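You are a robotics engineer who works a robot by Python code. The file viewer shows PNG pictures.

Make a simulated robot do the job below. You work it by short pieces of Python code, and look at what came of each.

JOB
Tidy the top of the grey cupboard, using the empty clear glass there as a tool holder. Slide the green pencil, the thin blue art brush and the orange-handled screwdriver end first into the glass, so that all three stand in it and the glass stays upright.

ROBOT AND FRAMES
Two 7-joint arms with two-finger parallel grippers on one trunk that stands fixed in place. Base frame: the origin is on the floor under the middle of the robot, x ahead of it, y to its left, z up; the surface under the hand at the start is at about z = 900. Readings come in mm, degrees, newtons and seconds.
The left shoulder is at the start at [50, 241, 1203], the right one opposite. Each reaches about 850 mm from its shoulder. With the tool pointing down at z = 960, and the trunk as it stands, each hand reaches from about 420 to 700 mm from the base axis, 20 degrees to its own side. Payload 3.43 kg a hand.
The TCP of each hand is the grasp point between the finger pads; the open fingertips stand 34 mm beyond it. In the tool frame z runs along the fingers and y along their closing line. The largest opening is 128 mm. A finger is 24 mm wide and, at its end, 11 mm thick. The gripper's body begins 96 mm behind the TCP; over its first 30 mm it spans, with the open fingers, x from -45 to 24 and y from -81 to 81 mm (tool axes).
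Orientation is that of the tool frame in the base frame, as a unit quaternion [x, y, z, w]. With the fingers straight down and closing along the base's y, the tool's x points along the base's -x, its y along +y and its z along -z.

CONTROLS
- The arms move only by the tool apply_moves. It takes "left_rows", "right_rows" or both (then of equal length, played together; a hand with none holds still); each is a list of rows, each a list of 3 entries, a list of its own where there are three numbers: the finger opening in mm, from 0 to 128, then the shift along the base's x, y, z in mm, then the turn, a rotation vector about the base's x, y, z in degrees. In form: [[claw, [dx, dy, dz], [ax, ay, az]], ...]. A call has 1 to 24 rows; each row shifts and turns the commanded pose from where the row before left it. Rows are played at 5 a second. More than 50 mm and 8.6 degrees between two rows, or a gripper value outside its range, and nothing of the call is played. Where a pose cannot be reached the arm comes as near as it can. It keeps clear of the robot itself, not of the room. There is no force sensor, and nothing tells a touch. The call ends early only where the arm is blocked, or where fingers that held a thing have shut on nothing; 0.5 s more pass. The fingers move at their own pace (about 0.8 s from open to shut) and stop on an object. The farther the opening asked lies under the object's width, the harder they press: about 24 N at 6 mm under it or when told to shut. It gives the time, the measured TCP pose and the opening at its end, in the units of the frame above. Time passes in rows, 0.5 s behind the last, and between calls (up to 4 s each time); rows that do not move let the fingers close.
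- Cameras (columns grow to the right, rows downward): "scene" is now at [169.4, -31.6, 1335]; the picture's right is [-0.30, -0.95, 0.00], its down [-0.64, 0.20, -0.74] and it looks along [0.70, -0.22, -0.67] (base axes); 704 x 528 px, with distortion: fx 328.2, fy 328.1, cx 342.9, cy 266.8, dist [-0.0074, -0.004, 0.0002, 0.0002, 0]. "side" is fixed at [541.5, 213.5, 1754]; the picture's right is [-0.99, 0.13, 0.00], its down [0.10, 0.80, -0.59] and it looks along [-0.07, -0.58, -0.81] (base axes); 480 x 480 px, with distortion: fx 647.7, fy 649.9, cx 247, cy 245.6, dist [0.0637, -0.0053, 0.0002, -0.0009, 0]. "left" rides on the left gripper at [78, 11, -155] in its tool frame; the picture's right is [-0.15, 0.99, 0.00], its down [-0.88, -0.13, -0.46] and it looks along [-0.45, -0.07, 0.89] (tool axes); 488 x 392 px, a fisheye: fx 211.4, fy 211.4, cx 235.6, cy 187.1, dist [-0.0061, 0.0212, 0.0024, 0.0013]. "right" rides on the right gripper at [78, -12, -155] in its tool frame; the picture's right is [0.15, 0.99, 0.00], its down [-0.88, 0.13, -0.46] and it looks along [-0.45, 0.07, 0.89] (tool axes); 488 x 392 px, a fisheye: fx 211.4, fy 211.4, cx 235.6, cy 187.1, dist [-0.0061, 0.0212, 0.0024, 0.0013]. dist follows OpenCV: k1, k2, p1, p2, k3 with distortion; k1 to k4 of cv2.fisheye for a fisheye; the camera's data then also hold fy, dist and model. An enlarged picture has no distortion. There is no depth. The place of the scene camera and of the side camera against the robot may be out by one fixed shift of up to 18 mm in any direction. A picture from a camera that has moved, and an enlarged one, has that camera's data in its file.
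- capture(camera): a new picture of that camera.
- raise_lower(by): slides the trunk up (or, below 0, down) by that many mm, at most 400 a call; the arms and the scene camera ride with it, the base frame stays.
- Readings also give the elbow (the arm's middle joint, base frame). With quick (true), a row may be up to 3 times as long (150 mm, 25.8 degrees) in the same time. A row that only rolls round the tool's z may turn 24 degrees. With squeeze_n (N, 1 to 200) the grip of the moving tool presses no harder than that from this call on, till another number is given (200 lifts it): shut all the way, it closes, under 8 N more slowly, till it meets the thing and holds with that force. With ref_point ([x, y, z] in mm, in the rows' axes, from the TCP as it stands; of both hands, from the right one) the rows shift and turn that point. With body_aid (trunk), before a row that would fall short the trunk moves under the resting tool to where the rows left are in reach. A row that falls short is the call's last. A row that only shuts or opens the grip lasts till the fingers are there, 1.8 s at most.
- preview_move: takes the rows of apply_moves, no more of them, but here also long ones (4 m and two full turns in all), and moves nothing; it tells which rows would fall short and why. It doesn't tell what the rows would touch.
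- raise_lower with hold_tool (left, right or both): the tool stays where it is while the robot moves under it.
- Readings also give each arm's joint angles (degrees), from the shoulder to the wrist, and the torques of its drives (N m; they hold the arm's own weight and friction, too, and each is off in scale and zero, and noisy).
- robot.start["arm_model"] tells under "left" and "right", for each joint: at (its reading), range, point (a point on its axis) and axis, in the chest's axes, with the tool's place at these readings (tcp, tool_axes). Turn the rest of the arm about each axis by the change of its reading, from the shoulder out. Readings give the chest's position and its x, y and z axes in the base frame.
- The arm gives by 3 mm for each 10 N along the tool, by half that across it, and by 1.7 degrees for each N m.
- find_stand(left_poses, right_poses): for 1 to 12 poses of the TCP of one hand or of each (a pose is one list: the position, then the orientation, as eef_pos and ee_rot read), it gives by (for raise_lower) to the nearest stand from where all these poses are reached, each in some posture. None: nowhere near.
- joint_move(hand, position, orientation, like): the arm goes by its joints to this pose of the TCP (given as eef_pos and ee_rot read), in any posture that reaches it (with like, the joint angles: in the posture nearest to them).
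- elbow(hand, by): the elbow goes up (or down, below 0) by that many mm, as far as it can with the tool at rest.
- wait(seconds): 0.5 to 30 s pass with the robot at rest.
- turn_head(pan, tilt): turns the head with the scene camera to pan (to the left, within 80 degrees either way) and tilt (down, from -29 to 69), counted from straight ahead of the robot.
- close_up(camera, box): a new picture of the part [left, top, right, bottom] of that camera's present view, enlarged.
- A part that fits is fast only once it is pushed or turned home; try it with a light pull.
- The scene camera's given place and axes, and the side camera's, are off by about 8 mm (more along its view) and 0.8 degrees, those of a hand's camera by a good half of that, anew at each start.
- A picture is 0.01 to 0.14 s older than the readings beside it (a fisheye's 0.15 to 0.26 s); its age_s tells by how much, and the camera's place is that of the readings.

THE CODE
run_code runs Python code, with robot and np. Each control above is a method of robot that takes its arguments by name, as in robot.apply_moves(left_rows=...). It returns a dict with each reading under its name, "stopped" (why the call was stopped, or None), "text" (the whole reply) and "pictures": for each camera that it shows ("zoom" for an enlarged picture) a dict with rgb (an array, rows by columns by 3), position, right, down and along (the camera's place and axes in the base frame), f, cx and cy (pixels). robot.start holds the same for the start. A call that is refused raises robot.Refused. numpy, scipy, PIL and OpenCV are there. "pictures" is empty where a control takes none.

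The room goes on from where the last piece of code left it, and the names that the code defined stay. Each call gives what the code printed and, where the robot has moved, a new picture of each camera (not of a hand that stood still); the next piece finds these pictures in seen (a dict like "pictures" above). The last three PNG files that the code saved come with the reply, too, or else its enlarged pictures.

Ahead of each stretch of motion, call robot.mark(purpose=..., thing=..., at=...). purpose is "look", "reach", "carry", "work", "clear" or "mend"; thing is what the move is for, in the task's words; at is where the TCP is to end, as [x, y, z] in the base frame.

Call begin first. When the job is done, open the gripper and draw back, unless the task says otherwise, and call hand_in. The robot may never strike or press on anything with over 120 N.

Request:
begin()

```text
The code runs in /workdir/runs/start0.
time_s: 0.0
left_eef_pos: [373.4, -29.7, 1222.5]
left_ee_rot: [-0.001, 1.0, -0.002, 0.0]
left_grip_width: 127.8
left_joint angles: [124.3, 5.8, -84.5, 80.3, -57.1, 103.1, -99.7]
left_joint torques: [13.67, 3.26, 5.85, -2.58, 0.0, -0.07, 0.07]
left_elbow: [303.9, 251.5, 1377.3]
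right_eef_pos: [292.6, -329.3, 1254.0]
right_ee_rot: [0.0, 1.0, 0.0, 0.0]
right_grip_width: 127.8
right_joint angles: [6.9, 129.0, 27.5, 109.3, -40.3, 103.3, -146.9]
right_joint torques: [6.69, 7.39, 4.42, -4.16, 0.03, -0.03, -0.04]
right_elbow: [43.1, -474.9, 1404.9]
trunk travel left (down, up): [-374.0, 27.0]
chest position: [-0.7, 0.2, 1202.6]
chest axes: [[1.0, 0.0004, 0.0], [-0.0004, 1.0, 0.0], [0.0, 0.0, 1.0]]
head pan, tilt: [-17.7, 42.4]
at 0 s; pictures: scene, right, left, side
```

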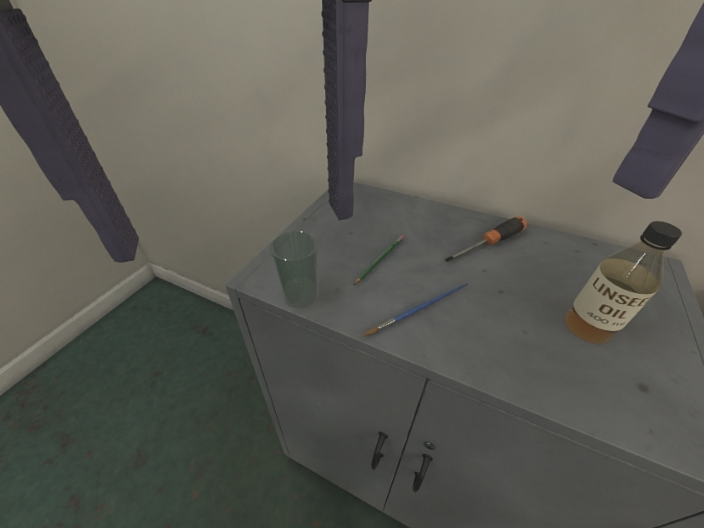

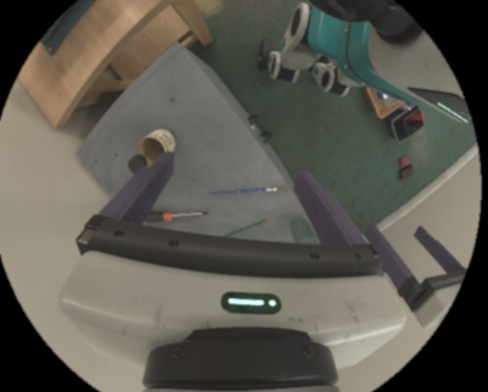

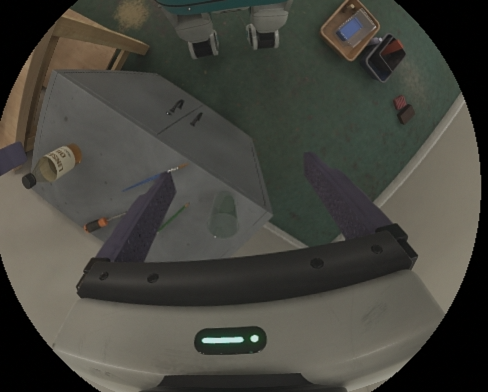

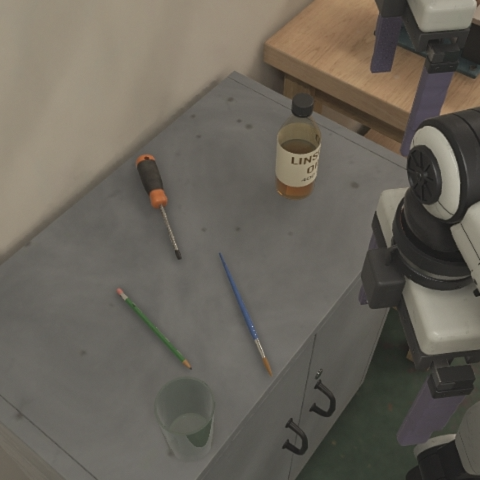

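```python
import json
print(robot.start.keys())
print(robot.start['arm_model'])
for k,v in robot.start['pictures'].items():
    print(k,{a:b for a,b in v.items() if a!='rgb'})
z1=robot.close_up(camera='scene',box=[240,200,420,335])
z2=robot.close_up(camera='side',box=[100,270,310,480])
z3=robot.close_up(camera='scene',box=[350,200,550,350])
for z in (z1,z2,z3):
    print(z['text'])
    print({a:(b if a!='rgb' else b.shape) for a,b in z['pictures']['zoom'].items()})
```

```text
dict_keys(['stopped', 'text', 'time_s', 'left_eef_pos', 'left_ee_rot', 'left_grip_width', 'left_joint angles', 'left_joint torques', 'left_elbow', 'right_eef_pos', 'right_ee_rot', 'right_grip_width', 'right_joint angles', 'right_joint torques', 'right_elbow', 'trunk travel left (down, up)', 'chest position', 'chest axes', 'head pan, tilt', 'pictures', 'arm_model'])
{'left': {'at': [124.27, 5.76, -84.48, 80.25, -57.09, 103.13, -99.75], 'range': [[-66.0, 170.0], [-23.0, 147.0], [-147.0, 147.0], [2.0, 144.0], [-164.0, 164.0], [-115.0, 115.0], [-172.0, 172.0]], 'point': [[50.0, 176.8, 0.0], [50.0, 241.2, 0.0], [126.5, 250.5, 52.1], [305.5, 252.4, 176.4], [337.6, 165.7, 208.9], [371.7, -29.9, 255.6], [371.7, -30.0, 200.6]], 'axis': [[0.0, -1.0, 0.0], [-0.5631, 0.0, 0.8264], [-0.8222, -0.1003, -0.5602], [0.5684, -0.0958, -0.8171], [-0.1671, 0.9591, -0.2287], [0.9852, 0.1717, 0.0002], [-0.0005, 0.0014, 1.0]], 'slides': [False, False, False, False, False, False, False], 'tcp': [371.8, -30.3, 19.6], 'tool_axes': [[-1.0, -0.0024, -0.0005], [-0.0024, 1.0, -0.0014], [0.0005, -0.0014, -1.0]]}, 'right': {'at': [6.92, 128.99, 27.48, 109.26, -40.29, 103.28, -146.87], 'range': [[-66.0, 170.0], [-23.0, 147.0], [-147.0, 147.0], [2.0, 144.0], [-164.0, 164.0], [-115.0, 115.0], [-172.0, 172.0]], 'point': [[50.0, -176.7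, 0.0], [50.0, -241.1, 0.0], [43.0, -313.4, 58.1], [43.3, -476.3, 202.9], [125.7, -438.1, 239.9], [292.1, -329.9, 287.0], [292.1, -329.9, 232.0]], 'axis': [[0.0, -1.0, 0.0], [-0.9927, 0.0, -0.1204], [-0.0758, -0.7772, 0.6247], [-0.5411, 0.5582, 0.629], [0.8157, 0.5305, 0.2309], [-0.5451, 0.8383, -0.0003], [0.0012, 0.0004, -1.0]], 'slides': [False, False, False, False, False, False, False], 'tcp': [292.3, -329.8, 51.0], 'tool_axes': [[-1.0, 0.0018, -0.0012], [0.0018, 1.0, 0.0004], [0.0012, 0.0004, -1.0]]}}
scene {'position': array([ 169.4,  -31.6, 1335. ]), 'right': array([-0.3034, -0.9529,  0.    ]), 'down': array([-0.6428,  0.2047, -0.7382]), 'along': array([ 0.7034, -0.224 , -0.6746]), 'f': 328.2, 'cx': 342.9, 'cy': 266.8, 'fy': 328.1, 'dist': array([-0.0074, -0.004 ,  0.0002,  0.0002,  0.    ]), 'model': 'radial', 'age_s': 0.038}
right {'position': array([ 214.3, -341.6, 1409.9]), 'right': array([-0.1464,  0.9892, -0.0016]), 'down': array([0.8808, 0.131 , 0.4551]), 'along': array([ 0.4504,  0.0652, -0.8905]), 'f': 211.4, 'cx': 235.6, 'cy': 187.1, 'fy': 211.4, 'dist': array([-0.0061,  0.0212,  0.0024,  0.0013]), 'model': 'fisheye', 'age_s': 0.228}
left {'position': array([ 293.7,  -20.9, 1377.5]), 'right': array([ 0.1424,  0.9898, -0.0018]), 'down': array([ 0.8804, -0.1258,  0.4573]), 'along': array([ 0.4525, -0.0667, -0.8893]), 'f': 211.4, 'cx': 235.6, 'cy': 187.1, 'fy': 211.4, 'dist': array([-0.0061,  0.0212,  0.0024,  0.0013]), 'model': 'fisheye', 'age_s': 0.252}
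side {'position': array([ 541.5,  213.5, 1754. ]), 'right': array([-0.9919,  0.127 ,  0.    ]), 'down': array([ 0.1029,  0.8036, -0.5863]), 'along': array([-0.0745, -0.5815, -0.8101]), 'f': 647.7, 'cx': 247.0, 'cy': 245.6, 'fy': 649.9, 'dist': array([ 0.0637, -0.0053,  0.0002, -0.0009,  0.    ]), 'model': 'radial', 'age_s': 0.024}
3.88 times; it has an f, cx and cy of its own
{'position': array([ 169.4,  -31.6, 1335. ]), 'right': array([-0.3034, -0.9529,  0.    ]), 'down': array([-0.6428,  0.2047, -0.7382]), 'along': array([ 0.7034, -0.224 , -0.6746]), 'f': 1273.7, 'cx': 402.2, 'cy': 259.7, 'age_s': 0.038, 'rgb': (525, 704, 3)}
2.29 times; it has an f, cx and cy of its own
{'position': array([ 541.5,  213.5, 1754. ]), 'right': array([-0.9919,  0.127 ,  0.    ]), 'down': array([ 0.1029,  0.8036, -0.5863]), 'along': array([-0.0745, -0.5815, -0.8101]), 'f': 1484.2, 'cx': 335.5, 'cy': -53.2, 'age_s': 0.024, 'rgb': (480, 480, 3)}
3.48 times; it has an f, cx and cy of its own
{'position': array([ 169.4,  -31.6, 1335. ]), 'right': array([-0.3034, -0.9529,  0.    ]), 'down': array([-0.6428,  0.2047, -0.7382]), 'along': array([ 0.7034, -0.224 , -0.6746]), 'f': 1143.5, 'cx': -22.5, 'cy': 233.7, 'age_s': 0.038, 'rgb': (525, 704, 3)}
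at 0 s; pictures: 002_zoom.png, 003_zoom.png, 004_zoom.png
```

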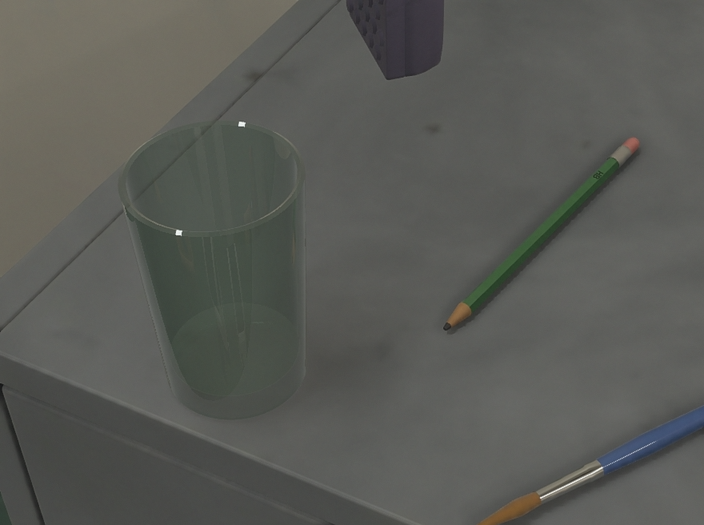

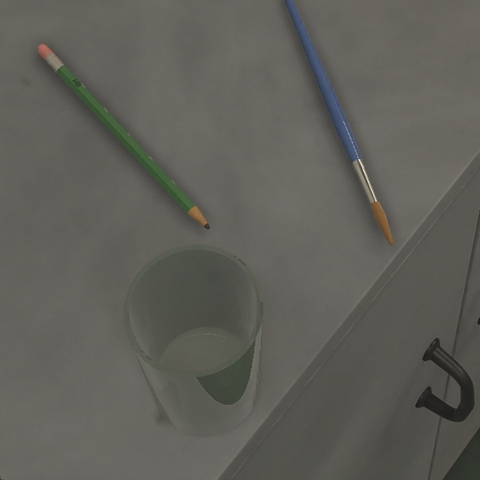

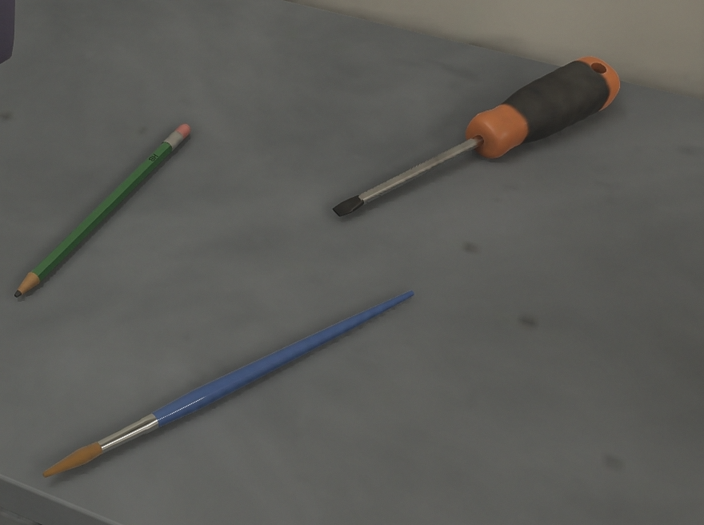

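```python
import cv2
from PIL import Image
from scipy.spatial.transform import Rotation as Rot
from scipy.optimize import least_squares
Z1,Z2,Z3=[z['pictures']['zoom'] for z in (z1,z2,z3)]
def cu(cam,box):
    return robot.close_up(camera=cam,box=box)['pictures']['zoom']
Z4=cu('side',[100,130,300,330])
Z5=cu('right',[140,130,340,290])
Z6=cu('left',[70,120,290,297])
def ray(p,u,v):
    f=p['f'];fy=p.get('fy',f)
    K=np.array([[f,0,p['cx']],[0,fy,p['cy']],[0,0,1.]])
    pt=np.array([[[u,v]]],float)
    if p.get('model')=='fisheye':
        x,y=cv2.fisheye.undistortPoints(pt,K,np.array(p['dist'],float)).ravel()
    elif p.get('model')=='radial':
        x,y=cv2.undistortPoints(pt,K,np.array(p['dist'],float)).ravel()
    else:
        x,y=(u-p['cx'])/f,(v-p['cy'])/fy
    d=np.array(p['along'])+x*np.array(p['right'])+y*np.array(p['down'])
    return np.array(p['position'],float),d/np.linalg.norm(d)
def proj(p,X):
    X=np.atleast_2d(np.array(X,float))
    R=np.array([p['right'],p['down'],p['along']])
    c=(X-p['position'])@R.T
    f=p['f'];fy=p.get('fy',f)
    K=np.array([[f,0,p['cx']],[0,fy,p['cy']],[0,0,1.]])
    if p.get('model')=='fisheye':
        return cv2.fisheye.projectPoints(c.reshape(-1,1,3),np.zeros(3),np.zeros(3),K,np.array(p['dist'],float))[0].reshape(-1,2)
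    elif p.get('model')=='radial':
        return cv2.projectPoints(c.reshape(-1,1,3),np.zeros(3),np.zeros(3),K,np.array(p['dist'],float))[0].reshape(-1,2)
    return np.c_[p['cx']+f*c[:,0]/c[:,2],p['cy']+fy*c[:,1]/c[:,2]]
def tri(obs):
    A=np.zeros((3,3));b=np.zeros(3);rs=[]
    for p,u,v in obs:
        o,d=ray(p,u,v);M=np.eye(3)-np.outer(d,d);A+=M;b+=M@o;rs.append((o,M))
    X=np.linalg.solve(A,b)
    return X.round(1),[round(float(np.linalg.norm(M@(X-o))),1) for o,M in rs]
def onz(p,u,v,z):
    o,d=ray(p,u,v);return (o+d*(z-o[2])/d[2]).round(1)
print('pencil tip',tri([(Z1,445,330),(Z2,210,229)]))
print('pencil end',tri([(Z1,637,140),(Z2,40,45)]))
print('brush tip',tri([(Z3,43,474),(Z2,392,245)]))
```

```text
pencil tip (array([ 567.3, -184.6,  905.7]), [5.9, 5.9])
pencil end (array([ 670.5, -332.1,  909. ]), [4.6, 4.6])
brush tip (array([ 456.9, -159.4,  906.1]), [6.0, 6.0])
at 0 s; pictures: 005_zoom.png, 006_zoom.png, 007_zoom.png
```

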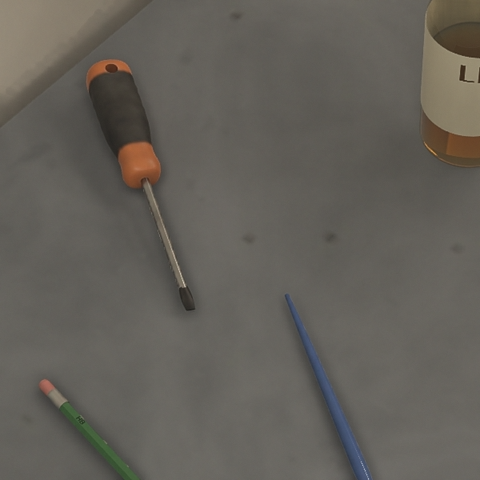

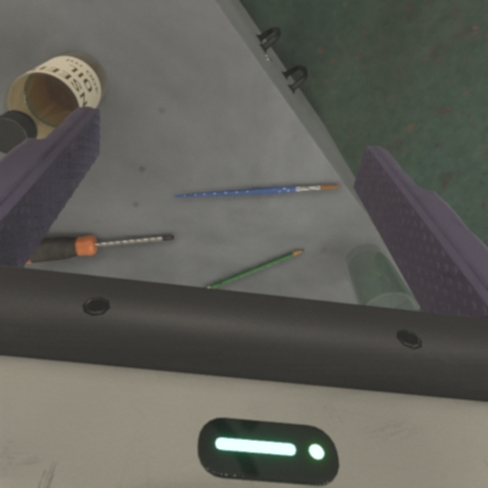

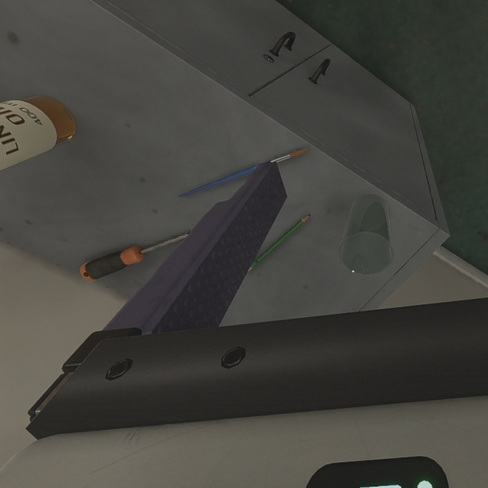

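```python
for Z in (Z5,Z6): print({a:(b if a!='rgb' else b.shape) for a,b in Z.items()})
Z7=cu('left',[150,145,250,245])
Z8=cu('left',[70,150,170,250])
Z9=cu('right',[195,160,295,260])
def save(p,name,s=2,pts=None,box=None):
    im=Image.fromarray(p['rgb'])
    x0=y0=0
    if box: im=im.crop(box);x0,y0=box[:2]
    im=im.resize((im.width*s,im.height*s),Image.BICUBIC)
    a=np.array(im)
    if pts is not None:
        for u,v in pts:
            cv2.circle(a,(int(round((u-x0+.5)*s-.5)),int(round((v-y0+.5)*s-.5))),1,(255,0,0),-1)
    Image.fromarray(a).save(name)
save(Z7,'a.png');save(Z8,'b.png');save(Z9,'c.png')
```

```text
{'position': array([ 214.3, -341.6, 1409.9]), 'right': array([-0.1464,  0.9892, -0.0016]), 'down': array([0.8808, 0.131 , 0.4551]), 'along': array([ 0.4504,  0.0652, -0.8905]), 'f': 434.8, 'cx': 231.2, 'cy': 183.2, 'age_s': 0.228, 'rgb': (488, 488, 3)}
{'position': array([ 293.7,  -20.9, 1377.5]), 'right': array([ 0.1424,  0.9898, -0.0018]), 'down': array([ 0.8804, -0.1258,  0.4573]), 'along': array([ 0.4525, -0.0667, -0.8893]), 'f': 347.6, 'cx': 386.8, 'cy': 188.1, 'age_s': 0.252, 'rgb': (488, 488, 3)}
at 0 s; pictures: a.png, b.png, c.png
```

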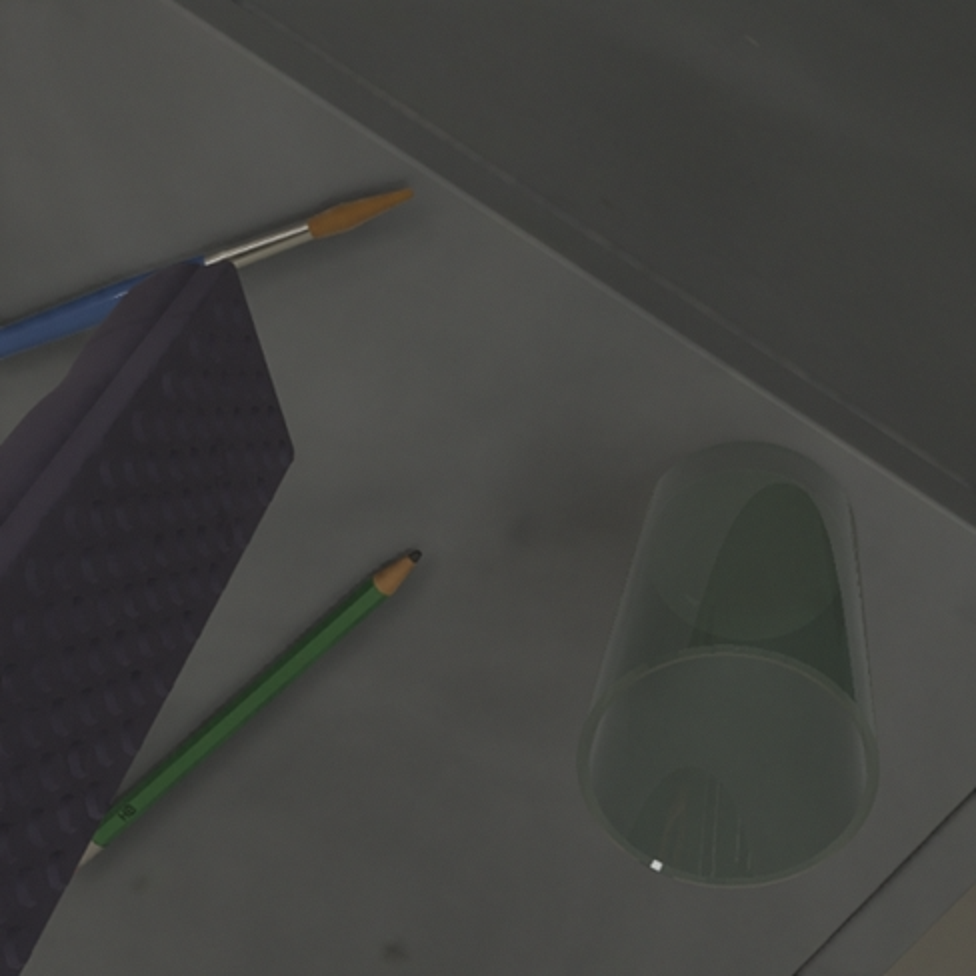

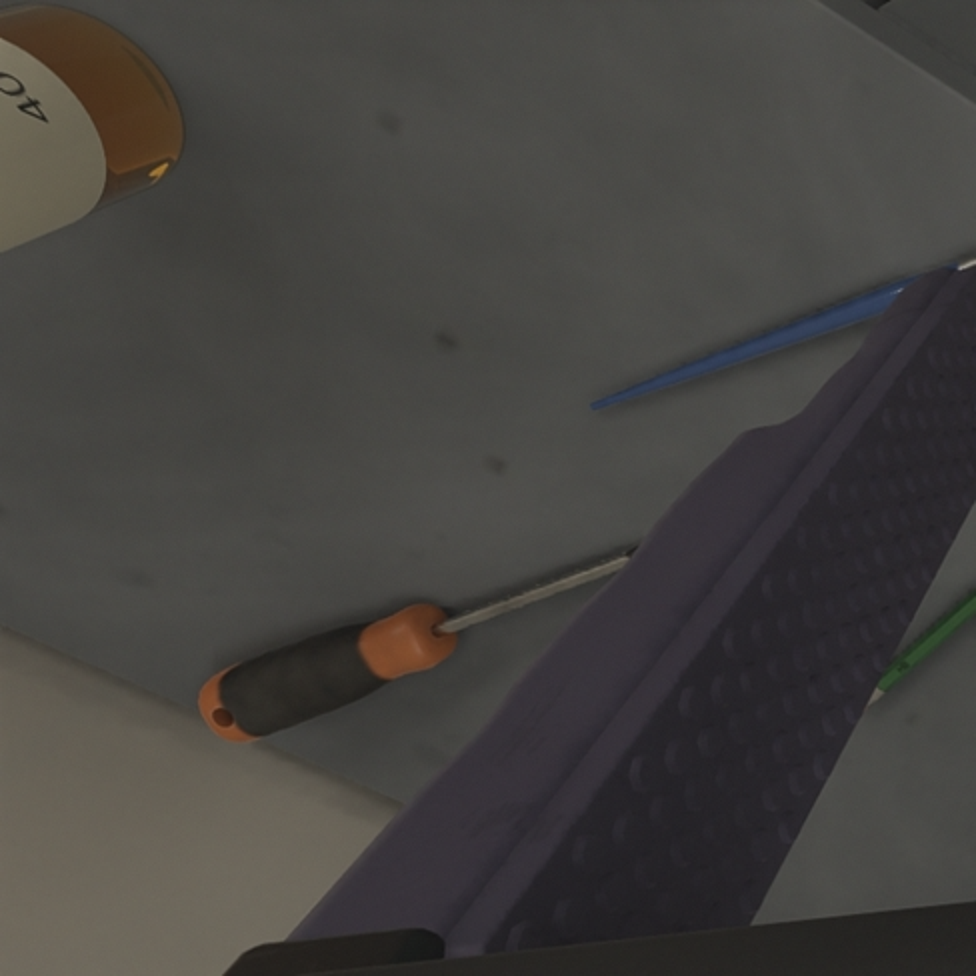

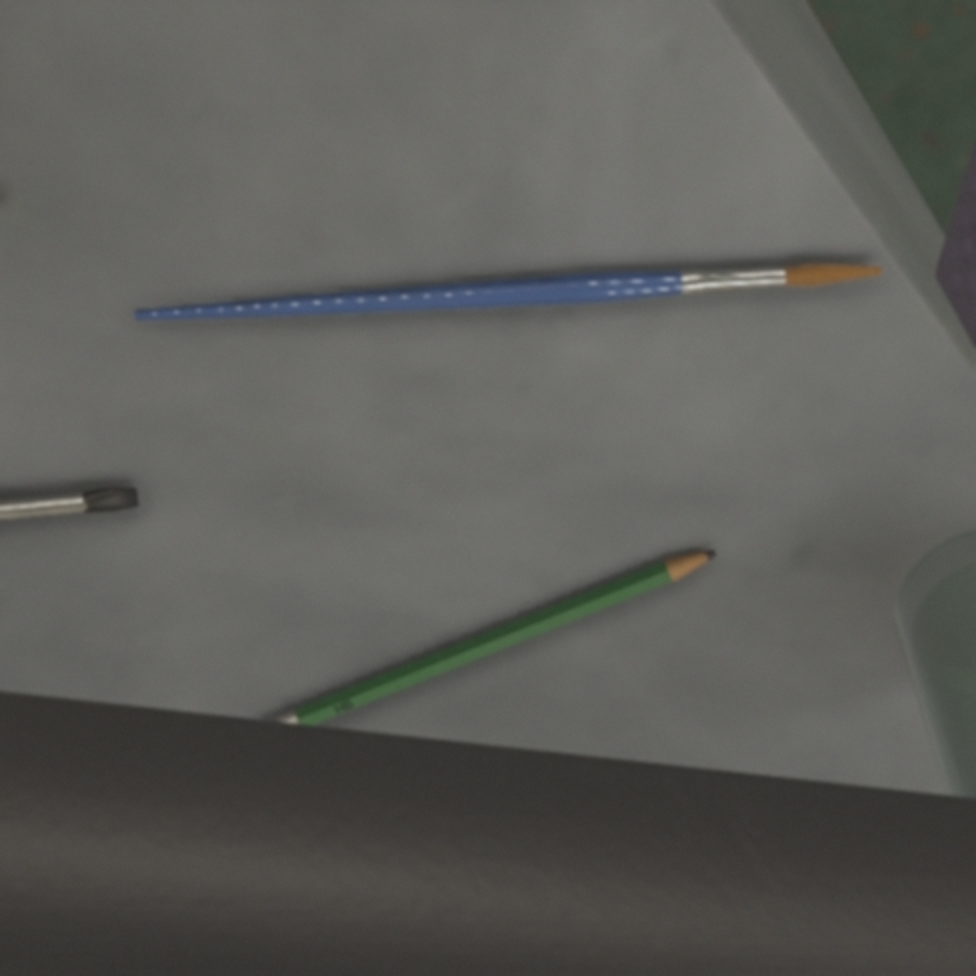

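```python
S=robot.start
def pose(r,h):
    return np.array(r[h+'_eef_pos'],float),Rot.from_quat(r[h+'_ee_rot']).as_matrix()
def tipcorners(r,h):
    p,R=pose(r,h);w=r[h+'_grip_width']
    out=[]
    for s in (-1,1):
        for x in(-12,12):
            for t in (0,11):
                out.append(p+R@np.array([x,s*(w/2+t),34]))
    return np.array(out)
Za=cu('scene',[280,140,400,230])
Zb=cu('scene',[60,185,180,275])
Zc=cu('scene',[584,120,704,210])
T=np.r_[tipcorners(S,'left'),tipcorners(S,'right')]
save(Za,'a.png',1,proj(Za,T));save(Zb,'b.png',1,proj(Zb,T));save(Zc,'c.png',1,proj(Zc,T))
print(proj(Za,T[:4]),proj(Zb,T[4:8]),proj(Zc,T[12:]))
```

```text
[[322.8239641  423.77828037]
 [398.11785779 410.24194361]
 [376.14292777 521.10711679]
 [455.99229803 505.70485592]] [[619.10781086 340.63590786]
 [523.67856014 357.79217925]
 [603.38971607 463.0205348 ]
 [500.35716141 482.89463373]] [[126.99704024 434.66587833]
 [ 56.87249648 448.7511316 ]
 [311.68743762 537.85299508]
 [238.02024827 554.33019988]]
at 0 s; pictures: a.png, b.png, c.png
```

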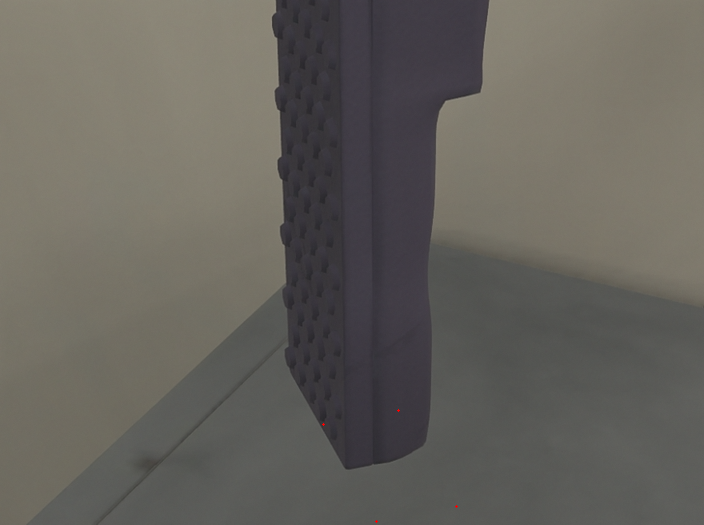

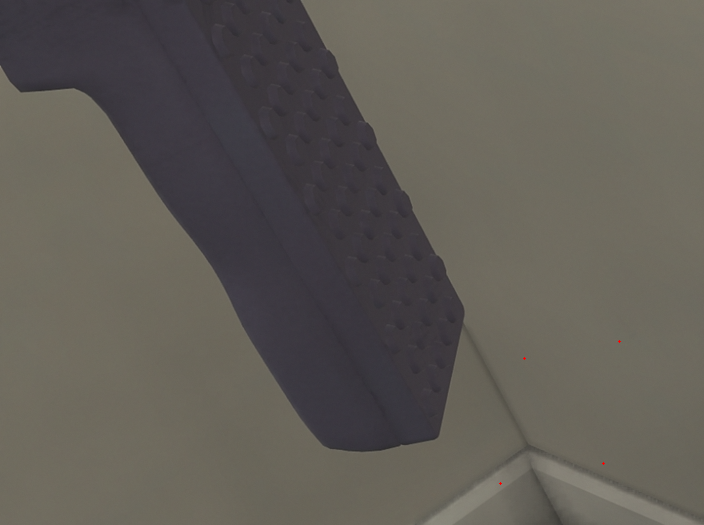

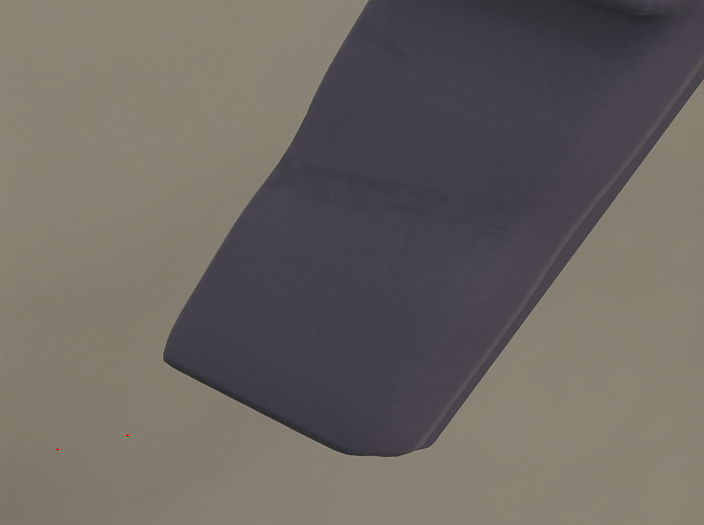

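```python
Zd=cu('side',[370,370,470,470])
Ze=cu('side',[350,40,480,170])
Zf=cu('left',[260,130,360,230])
save(Zd,'a.png',2,proj(Zd,T));save(Ze,'b.png',2,proj(Ze,T));save(Zf,'c.png',2,proj(Zf,T))
print(proj(Z7,T[:4])*2)
```

```text
[[318.85555469 440.46957761]
 [223.98591334 452.990778  ]
 [258.49140046 244.1388626 ]
 [158.78379982 258.00377124]]
at 0 s; pictures: a.png, b.png, c.png
```

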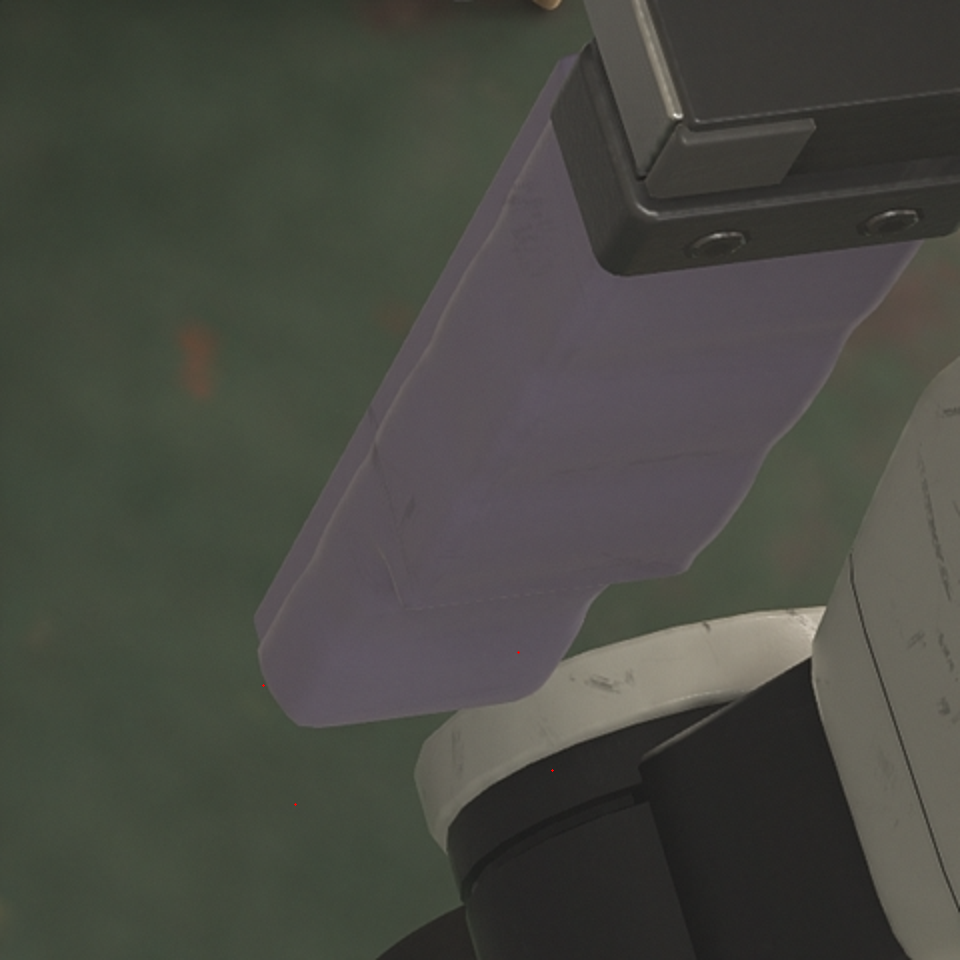

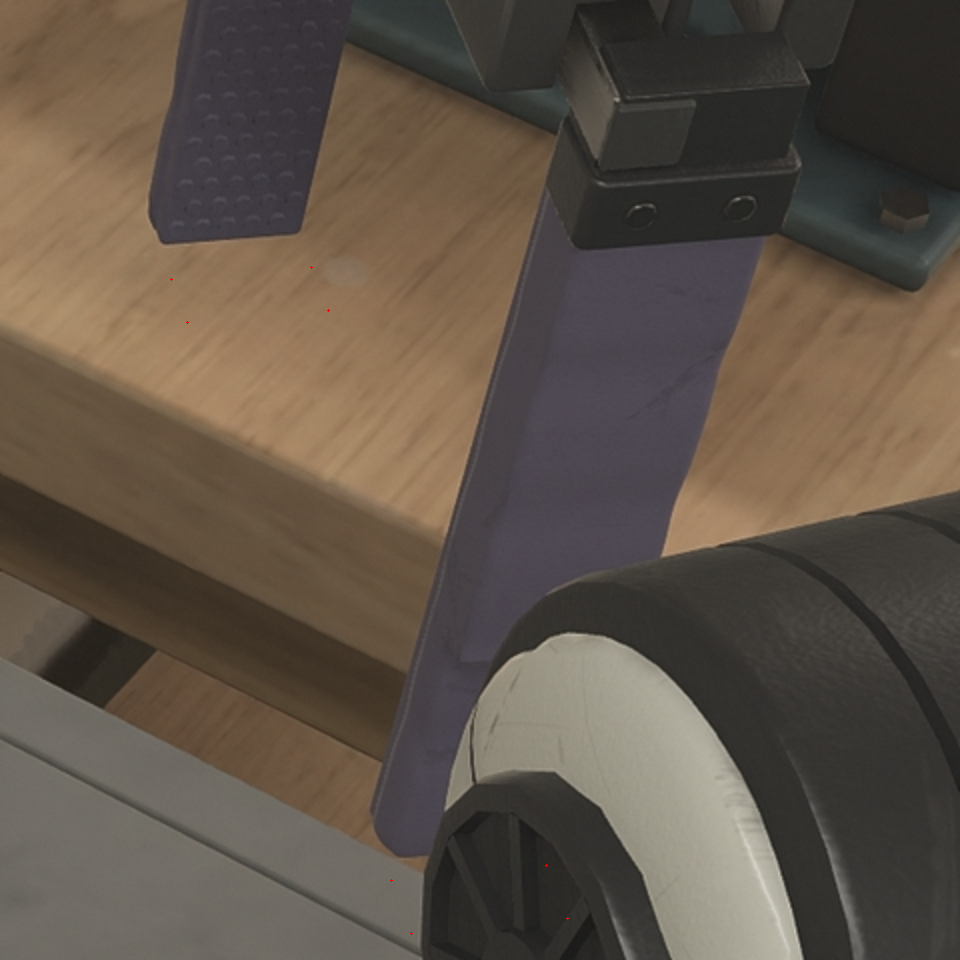

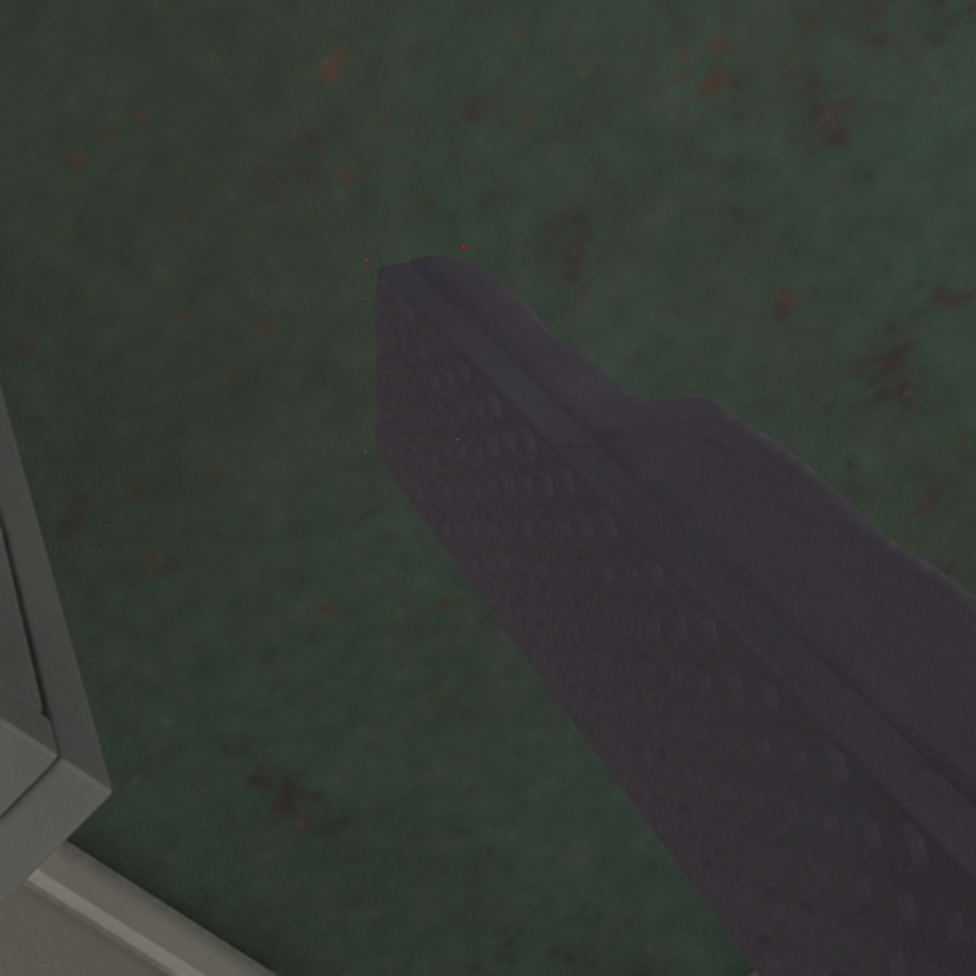

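```python
Zg=cu('right',[125,135,225,235])
Zh=cu('right',[255,150,355,250])
Zi=cu('side',[320,240,400,320])
save(Zg,'a.png',2,proj(Zg,T));save(Zh,'b.png',2,proj(Zh,T));save(Zi,'c.png',2,proj(Zi,T))
```

```text
at 0 s; pictures: a.png, b.png, c.png
```

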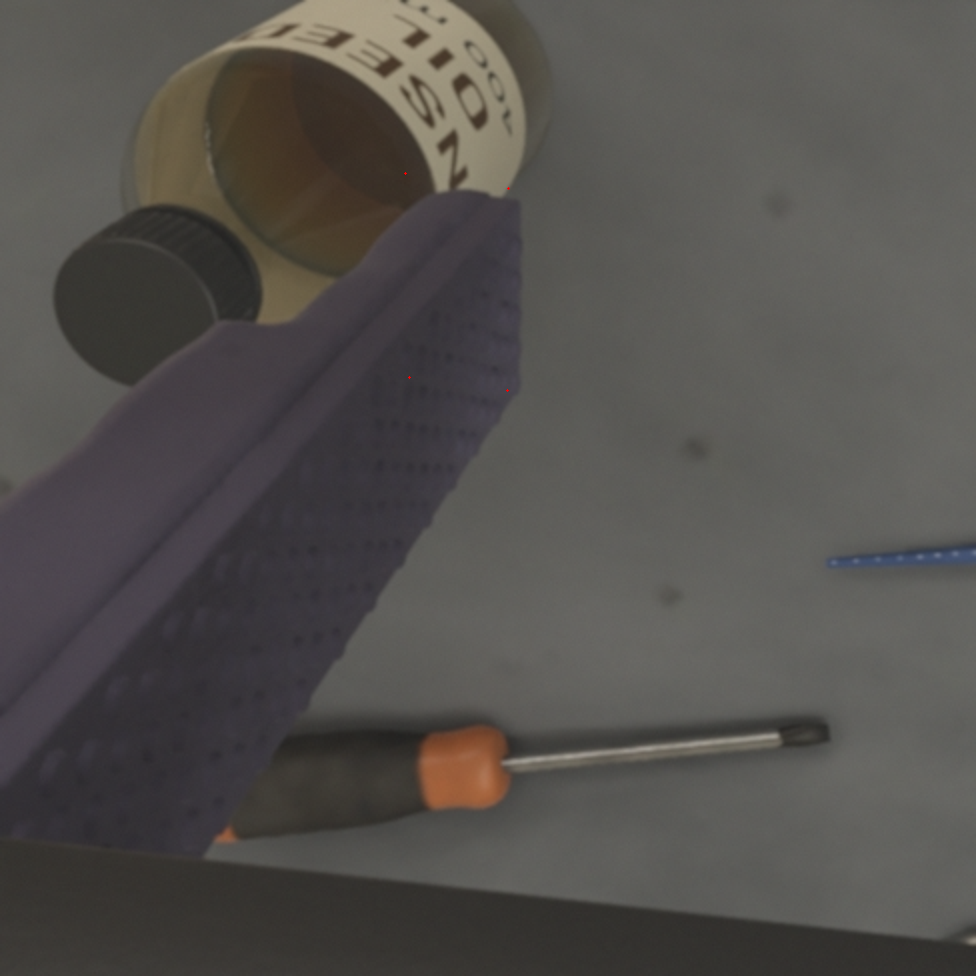

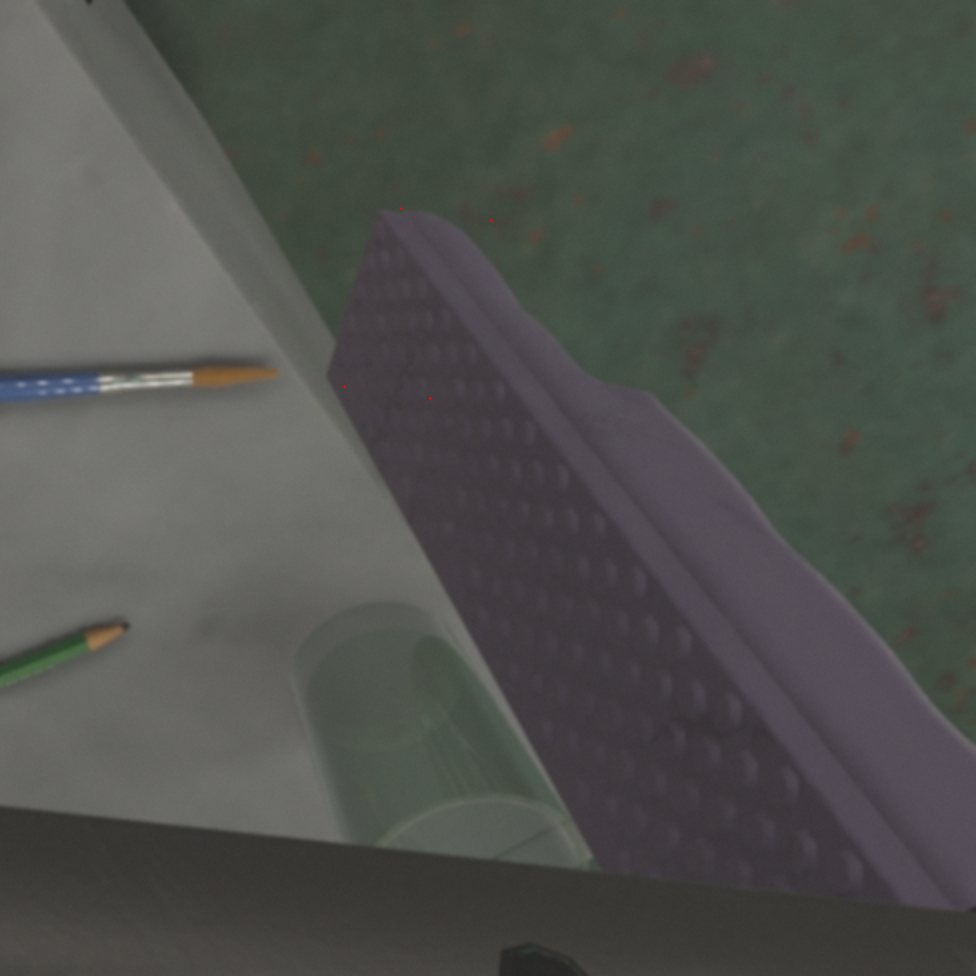

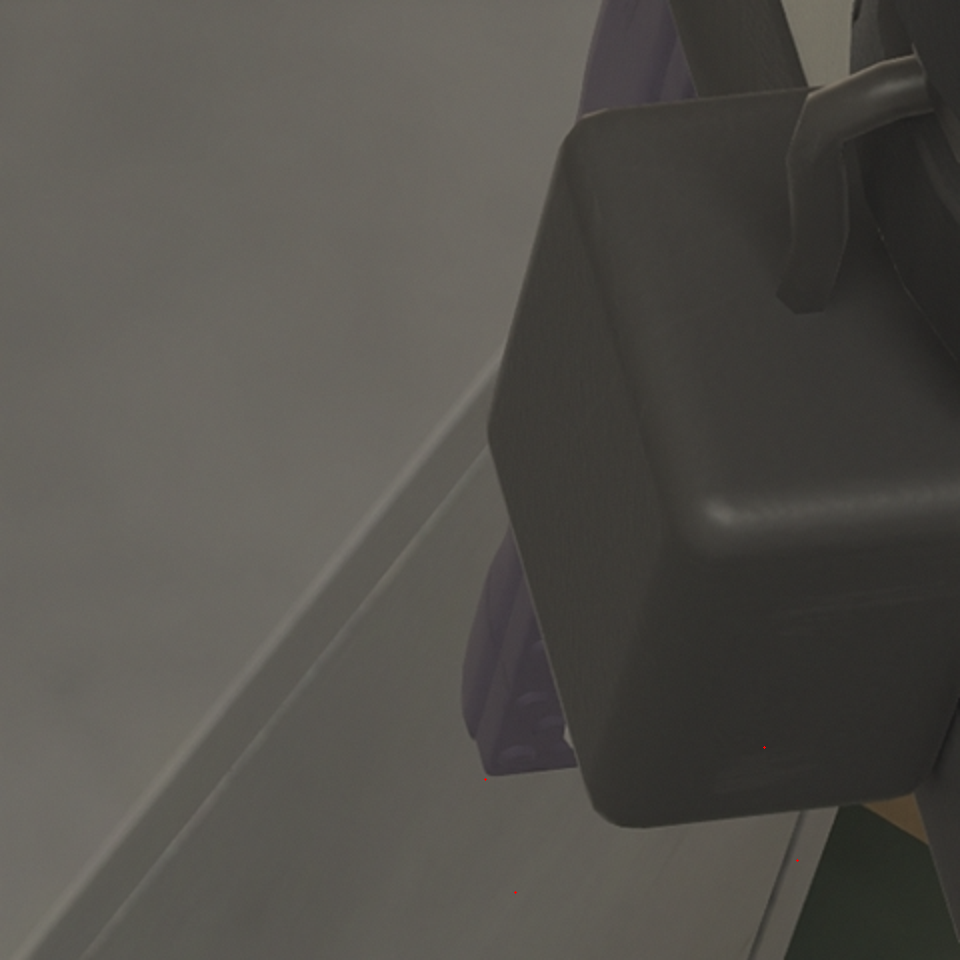

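```python
def h(u,v): return ((u+.5)/2-.5,(v+.5)/2-.5)
OBS=[] # (cam, pic, state, name, u, v, sigma)
def add(cam,p,st,d,half=False,sig=1.0):
    for n,(u,v) in d.items():
        if half:u,v=h(u,v)
        OBS.append((cam,p,st,n,u,v,sig))
add('left',Z7,S,{'btip':(413,192),'bfb':(310,229),'ptip':(421,551),'pwg':(381,586),'pgf':(98,842),'sA':(394,950),('left',-1,1):(235,262),('left',-1,-1):(294,457)},True)
add('left',Z8,S,{'bend':(591,407),'s1':(446,341),'s2':(495,465),'s3':(390,122),'dsh':(437,630),'dsb':(628,560),'dhole':(223,717)},True)
add('left',Zf,S,{('left',1,1):(379,268),('left',1,-1):(377,452)},True)
add('right',Z9,S,{'bend':(135,315),'btip':(881,270),'bfb':(786,277),'bbf':(682,283),'ptip':(716,552),'pwg':(669,571),'pgf':(297,721),'dtip':(137,497),'dsb':(84,502)},True)
add('right',Zg,S,{'s3':(778,205),'s1':(695,448),'s2':(668,596),'dsh':(503,765),('right',-1,1):(520,200),('right',-1,-1):(520,385)},True)
add('right',Zh,S,{('right',1,1):(381,211),('right',1,-1):(327,377)},True)
add('scene',Z1,S,{'ptip':(445,330),'pend':(637,140),'pwg':(466,307),'pgf':(616,160),'sA':(433,128)},sig=1.5)
add('scene',Z3,S,{'btip':(43,474),'bfb':(100,447),'bbf':(156,420),'bend':(413,293),'s1':(528,321),'s2':(470,247),'s3':(613,462),'dtip':(335,212),'dsb':(361,199),'dsh':(479,141),'dhole':(598,68)},sig=1.5)
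add('scene',Za,S,{('left',-1,-1):(288,366),('left',-1,1):(346,469)},sig=5)
add('scene',Zb,S,{('left',1,-1):(465,316),('left',1,1):(438,437)},sig=5)
add('side',Z2,S,{'ptip':(210,229),'pend':(40,45),'btip':(392,245),'bfb':(375,203),'bbf':(357,161),'pwg':(193,210),'pgf':(60,67)},sig=1.2)
add('side',Z4,S,{'bend':(287,294),'s1':(330,237),'s2':(249,238),'s3':(457,248),'dtip':(191,309),'dsb':(183,288),'dsh':(145,180),'dhole':(111,68)},sig=1.2)
add('side',Ze,S,{('right',-1,-1):(161,244),('right',-1,1):(301,233)},True,sig=2.5)
add('side',Zi,S,{('left',-1,-1):(487,775)},True,sig=4)
add('side',Zd,S,{('left',1,-1):(255,617)},True,sig=4)
CAMS=['scene','side','left','right']
def corr(cam,p,st,c=None):
    if c is None: c=CAL[cam]
    R=np.array([p['right'],p['down'],p['along']],float).T
    q=dict(p)
    q['position']=np.array(p['position'])+R@c[:3]
    R2=R@Rot.from_rotvec(np.radians(c[3:6])).as_matrix()
    q['right'],q['down'],q['along']=R2.T
    return q
def fpt(st,n,g):
    p,R=pose(st,n[0]);w=st[n[0]+'_grip_width']
    return p+R@np.array([n[2]*g[0],n[1]*(w/2+g[1]),g[2]])
def BA(verbose=True):
    global CAL,PT,G
    names=sorted({o[3] for o in OBS if isinstance(o[3],str)})
    X0=[]
    for n in names:
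        ob=[(o[1],o[4],o[5]) for o in OBS if o[3]==n]
        X0.append(tri(ob)[0] if len(ob)>1 else onz(*ob[0],903))
    x0=np.r_[np.zeros(24),11.5,0,34,900,np.ravel(X0)]
    def res(x):
        cal={c:x[6*i:6*i+6] for i,c in enumerate(CAMS)};g=x[24:27];zt=x[27]
        P=dict(zip(names,x[28:].reshape(-1,3)))
        r=[]
        for cam,p,st,n,u,v,sig in OBS:
            X=P[n] if isinstance(n,str) else fpt(st,n,g)
            r+=list((proj(corr(cam,p,st,cal[cam]),X)[0]-(u,v))/sig)
        for c in CAMS:
            sp,sr=(10,.6) if c in('scene','side') else (3,.35)
            r+=list(cal[c][:3]/sp)+list(cal[c][3:]/sr)
        r+=[(g[0]-11.5)/.5,g[1]/1,(g[2]-34)/.7]
        for n in names:
            if n[0]=='s': r.append((P[n][2]-zt)/.5)
        return np.array(r)
    s=least_squares(res,x0,loss='soft_l1',f_scale=2)
    x=s.x;C=np.linalg.inv(s.jac.T@s.jac);sd=np.sqrt(np.diag(C))
    CAL={c:x[6*i:6*i+6] for i,c in enumerate(CAMS)};PT=dict(zip(names,x[28:].reshape(-1,3)));G=x[24:28]
    if verbose:
        for c in CAMS: print(c,CAL[c].round(2))
        print('G',G.round(2),sd[24:28].round(2))
        for i,n in enumerate(names): print(n,PT[n].round(1),sd[28+3*i:31+3*i].round(1))
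        r=res(x)[:2*len(OBS)].reshape(-1,2)
        print('rms',np.sqrt((r**2).mean()))
        for o,rr in zip(OBS,r):
            if np.abs(rr).max()>2: print(o[0],o[3],rr.round(1))
np.set_printoptions(suppress=True,linewidth=160)
BA()
```

```text
scene [ 2.52  3.16 21.44 -0.04  0.41  0.45]
side [ 0.19  9.07 10.48 -0.04  0.39  0.09]
left [ 1.22 -1.58  4.18 -0.04 -0.15  0.17]
right [-0.39  0.75 -8.58  0.01  0.18  0.26]
G [ 11.53   0.79  33.93 900.03] [0.12 0.37 0.68 2.53]
bbf [ 466.  -216.5  905.4] [1.4 1.  2.3]
bend [ 502.  -377.6  901.7] [1.6 1.5 2.6]
bfb [ 459.3 -186.3  906.4] [1.4 0.9 2.3]
btip [ 453.7 -157.8  905. ] [1.3 0.8 2.3]
dhole [ 606.  -567.3  931.1] [2.1 2.8 3.1]
dsb [ 569.  -387.7  907.1] [1.9 1.6 2.6]
dsh [ 589.3 -478.4  911.3] [2.  2.1 2.9]
dtip [ 565.8 -370.9  905.1] [1.9 1.5 2.6]
pend [ 662.6 -329.4  903.9] [2.3 1.7 3. ]
pgf [ 649.9 -309.8  904.5] [2.2 1.4 2.7]
ptip [ 562.2 -183.7  902.5] [1.8 1.  2.5]
pwg [ 571.4 -197.4  903.7] [1.8 1.  2.5]
s1 [ 467.9 -422.   900. ] [1.5 1.6 2.5]
s2 [ 522.8 -428.   900.1] [1.7 1.7 2.6]
s3 [ 384.3 -401.8  900. ] [1.2 1.5 2.5]
sA [ 711.5 -230.6  900.1] [3.1 1.2 2.6]
rms 0.4663326700608756
at 0 s; pictures: none, as the robot has not moved
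```

```python
C1=corr('scene',Z1,S);C2=corr('side',Z2,S);C7=corr('left',Z7,S)
rim=[(C1,[(119,190),(130,157),(160,133),(220,121),(275,130),(306,168),(290,203),(250,228),(200,237),(150,228)]),
(C2,[(124,311),(140,268),(195,244),(245,265),(263,308),(245,355),(193,377),(142,357)]),
(C7,[h(*p) for p in[(577,762),(620,680),(730,646),(840,685),(879,770),(830,855),(728,887),(620,848)]])]
def circ(c,r,n=360):
    t=np.linspace(0,2*np.pi,n);return np.c_[c[0]+r*np.cos(t),c[1]+r*np.sin(t),np.full(n,c[2])]
def onzf(p,u,v,z):
    o,d=ray(p,u,v);return (o+d*(z-o[2])/d[2])
def rr(x): return np.array([np.linalg.norm(onzf(p,u,v,x[2])[:2]-x[:2])-x[3] for p,L in rim for u,v in L])
s=least_squares(rr,[550,-80,1010,38]);print(s.x,rr(s.x).round(1));RIM=s.x
base=[(C1,[(180,402),(205,415),(235,419),(270,412),(298,393)]),(C2,[(175,425),(205,436),(235,428)]),(C7,[h(*p) for p in[(680,462),(750,440),(820,463)]])]
def rb(x): return np.array([np.linalg.norm(onzf(p,u,v,900)[:2]-x[:2])-x[2] for p,L in base for u,v in L])
s=least_squares(rb,[550,-80,30]);print(s.x,rb(s.x).round(1));BASE=s.x
CS=corr('scene',S['pictures']['scene'],S);CD=corr('side',S['pictures']['side'],S);CL=corr('left',S['pictures']['left'],S);CR=corr('right',S['pictures']['right'],S)
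print('corners',onz(CS,227,287,900),onz(CS,681,260,900),onz(CS,358,183,900),onz(CS,703,484,900),onz(CD,235,71,900))
print('cap',tri([(CS,664,229),(CD,303,99),(CL,27,181)]))
print('bottle base',onz(CS,590,345,900),onz(CD,296,198,900))
for p,n in((C1,'a'),(C2,'b'),(C7,'c')):
    save(p,n+'.png',2,proj(p,np.r_[circ(RIM[:3],RIM[3],60),circ([*BASE[:2],900],BASE[2],60),circ([*BASE[:2],912],BASE[2]-2,30)]))
```

```text
[ 571.51943461  -89.11395439 1009.30088888   35.95018735] [-0.1 -0.3  0.4 -0.6  0.7  0.4 -0.5 -0.3  0.2  0.8 -0.2  1.1  0.3 -0.5 -0.1  0.7 -0.2 -0.5 -0.2 -0.4 -0.4  0.4  0.  -0.6 -0.  -0.1]
[571.35579946 -89.32614834  30.56893736] [ 0.2 -0.6 -0.6  0.1  1.  -0.5  0.2  0.6 -0.7 -0.2  0.5]
corners [630.   30.4 900. ] [ 427.1 -814.3  900. ] [ 912.4 -320.7  900. ] [ 151.2 -448.5  900. ] [ 424.7 -810.1  900. ]
cap (array([ 359.8, -500.3, 1089.3]), [2.1, 2.7, 3.7])
bottle base [ 333.7 -479.1  900. ] [ 362.1 -474.1  900. ]
at 0 s; pictures: a.png, b.png, c.png
```

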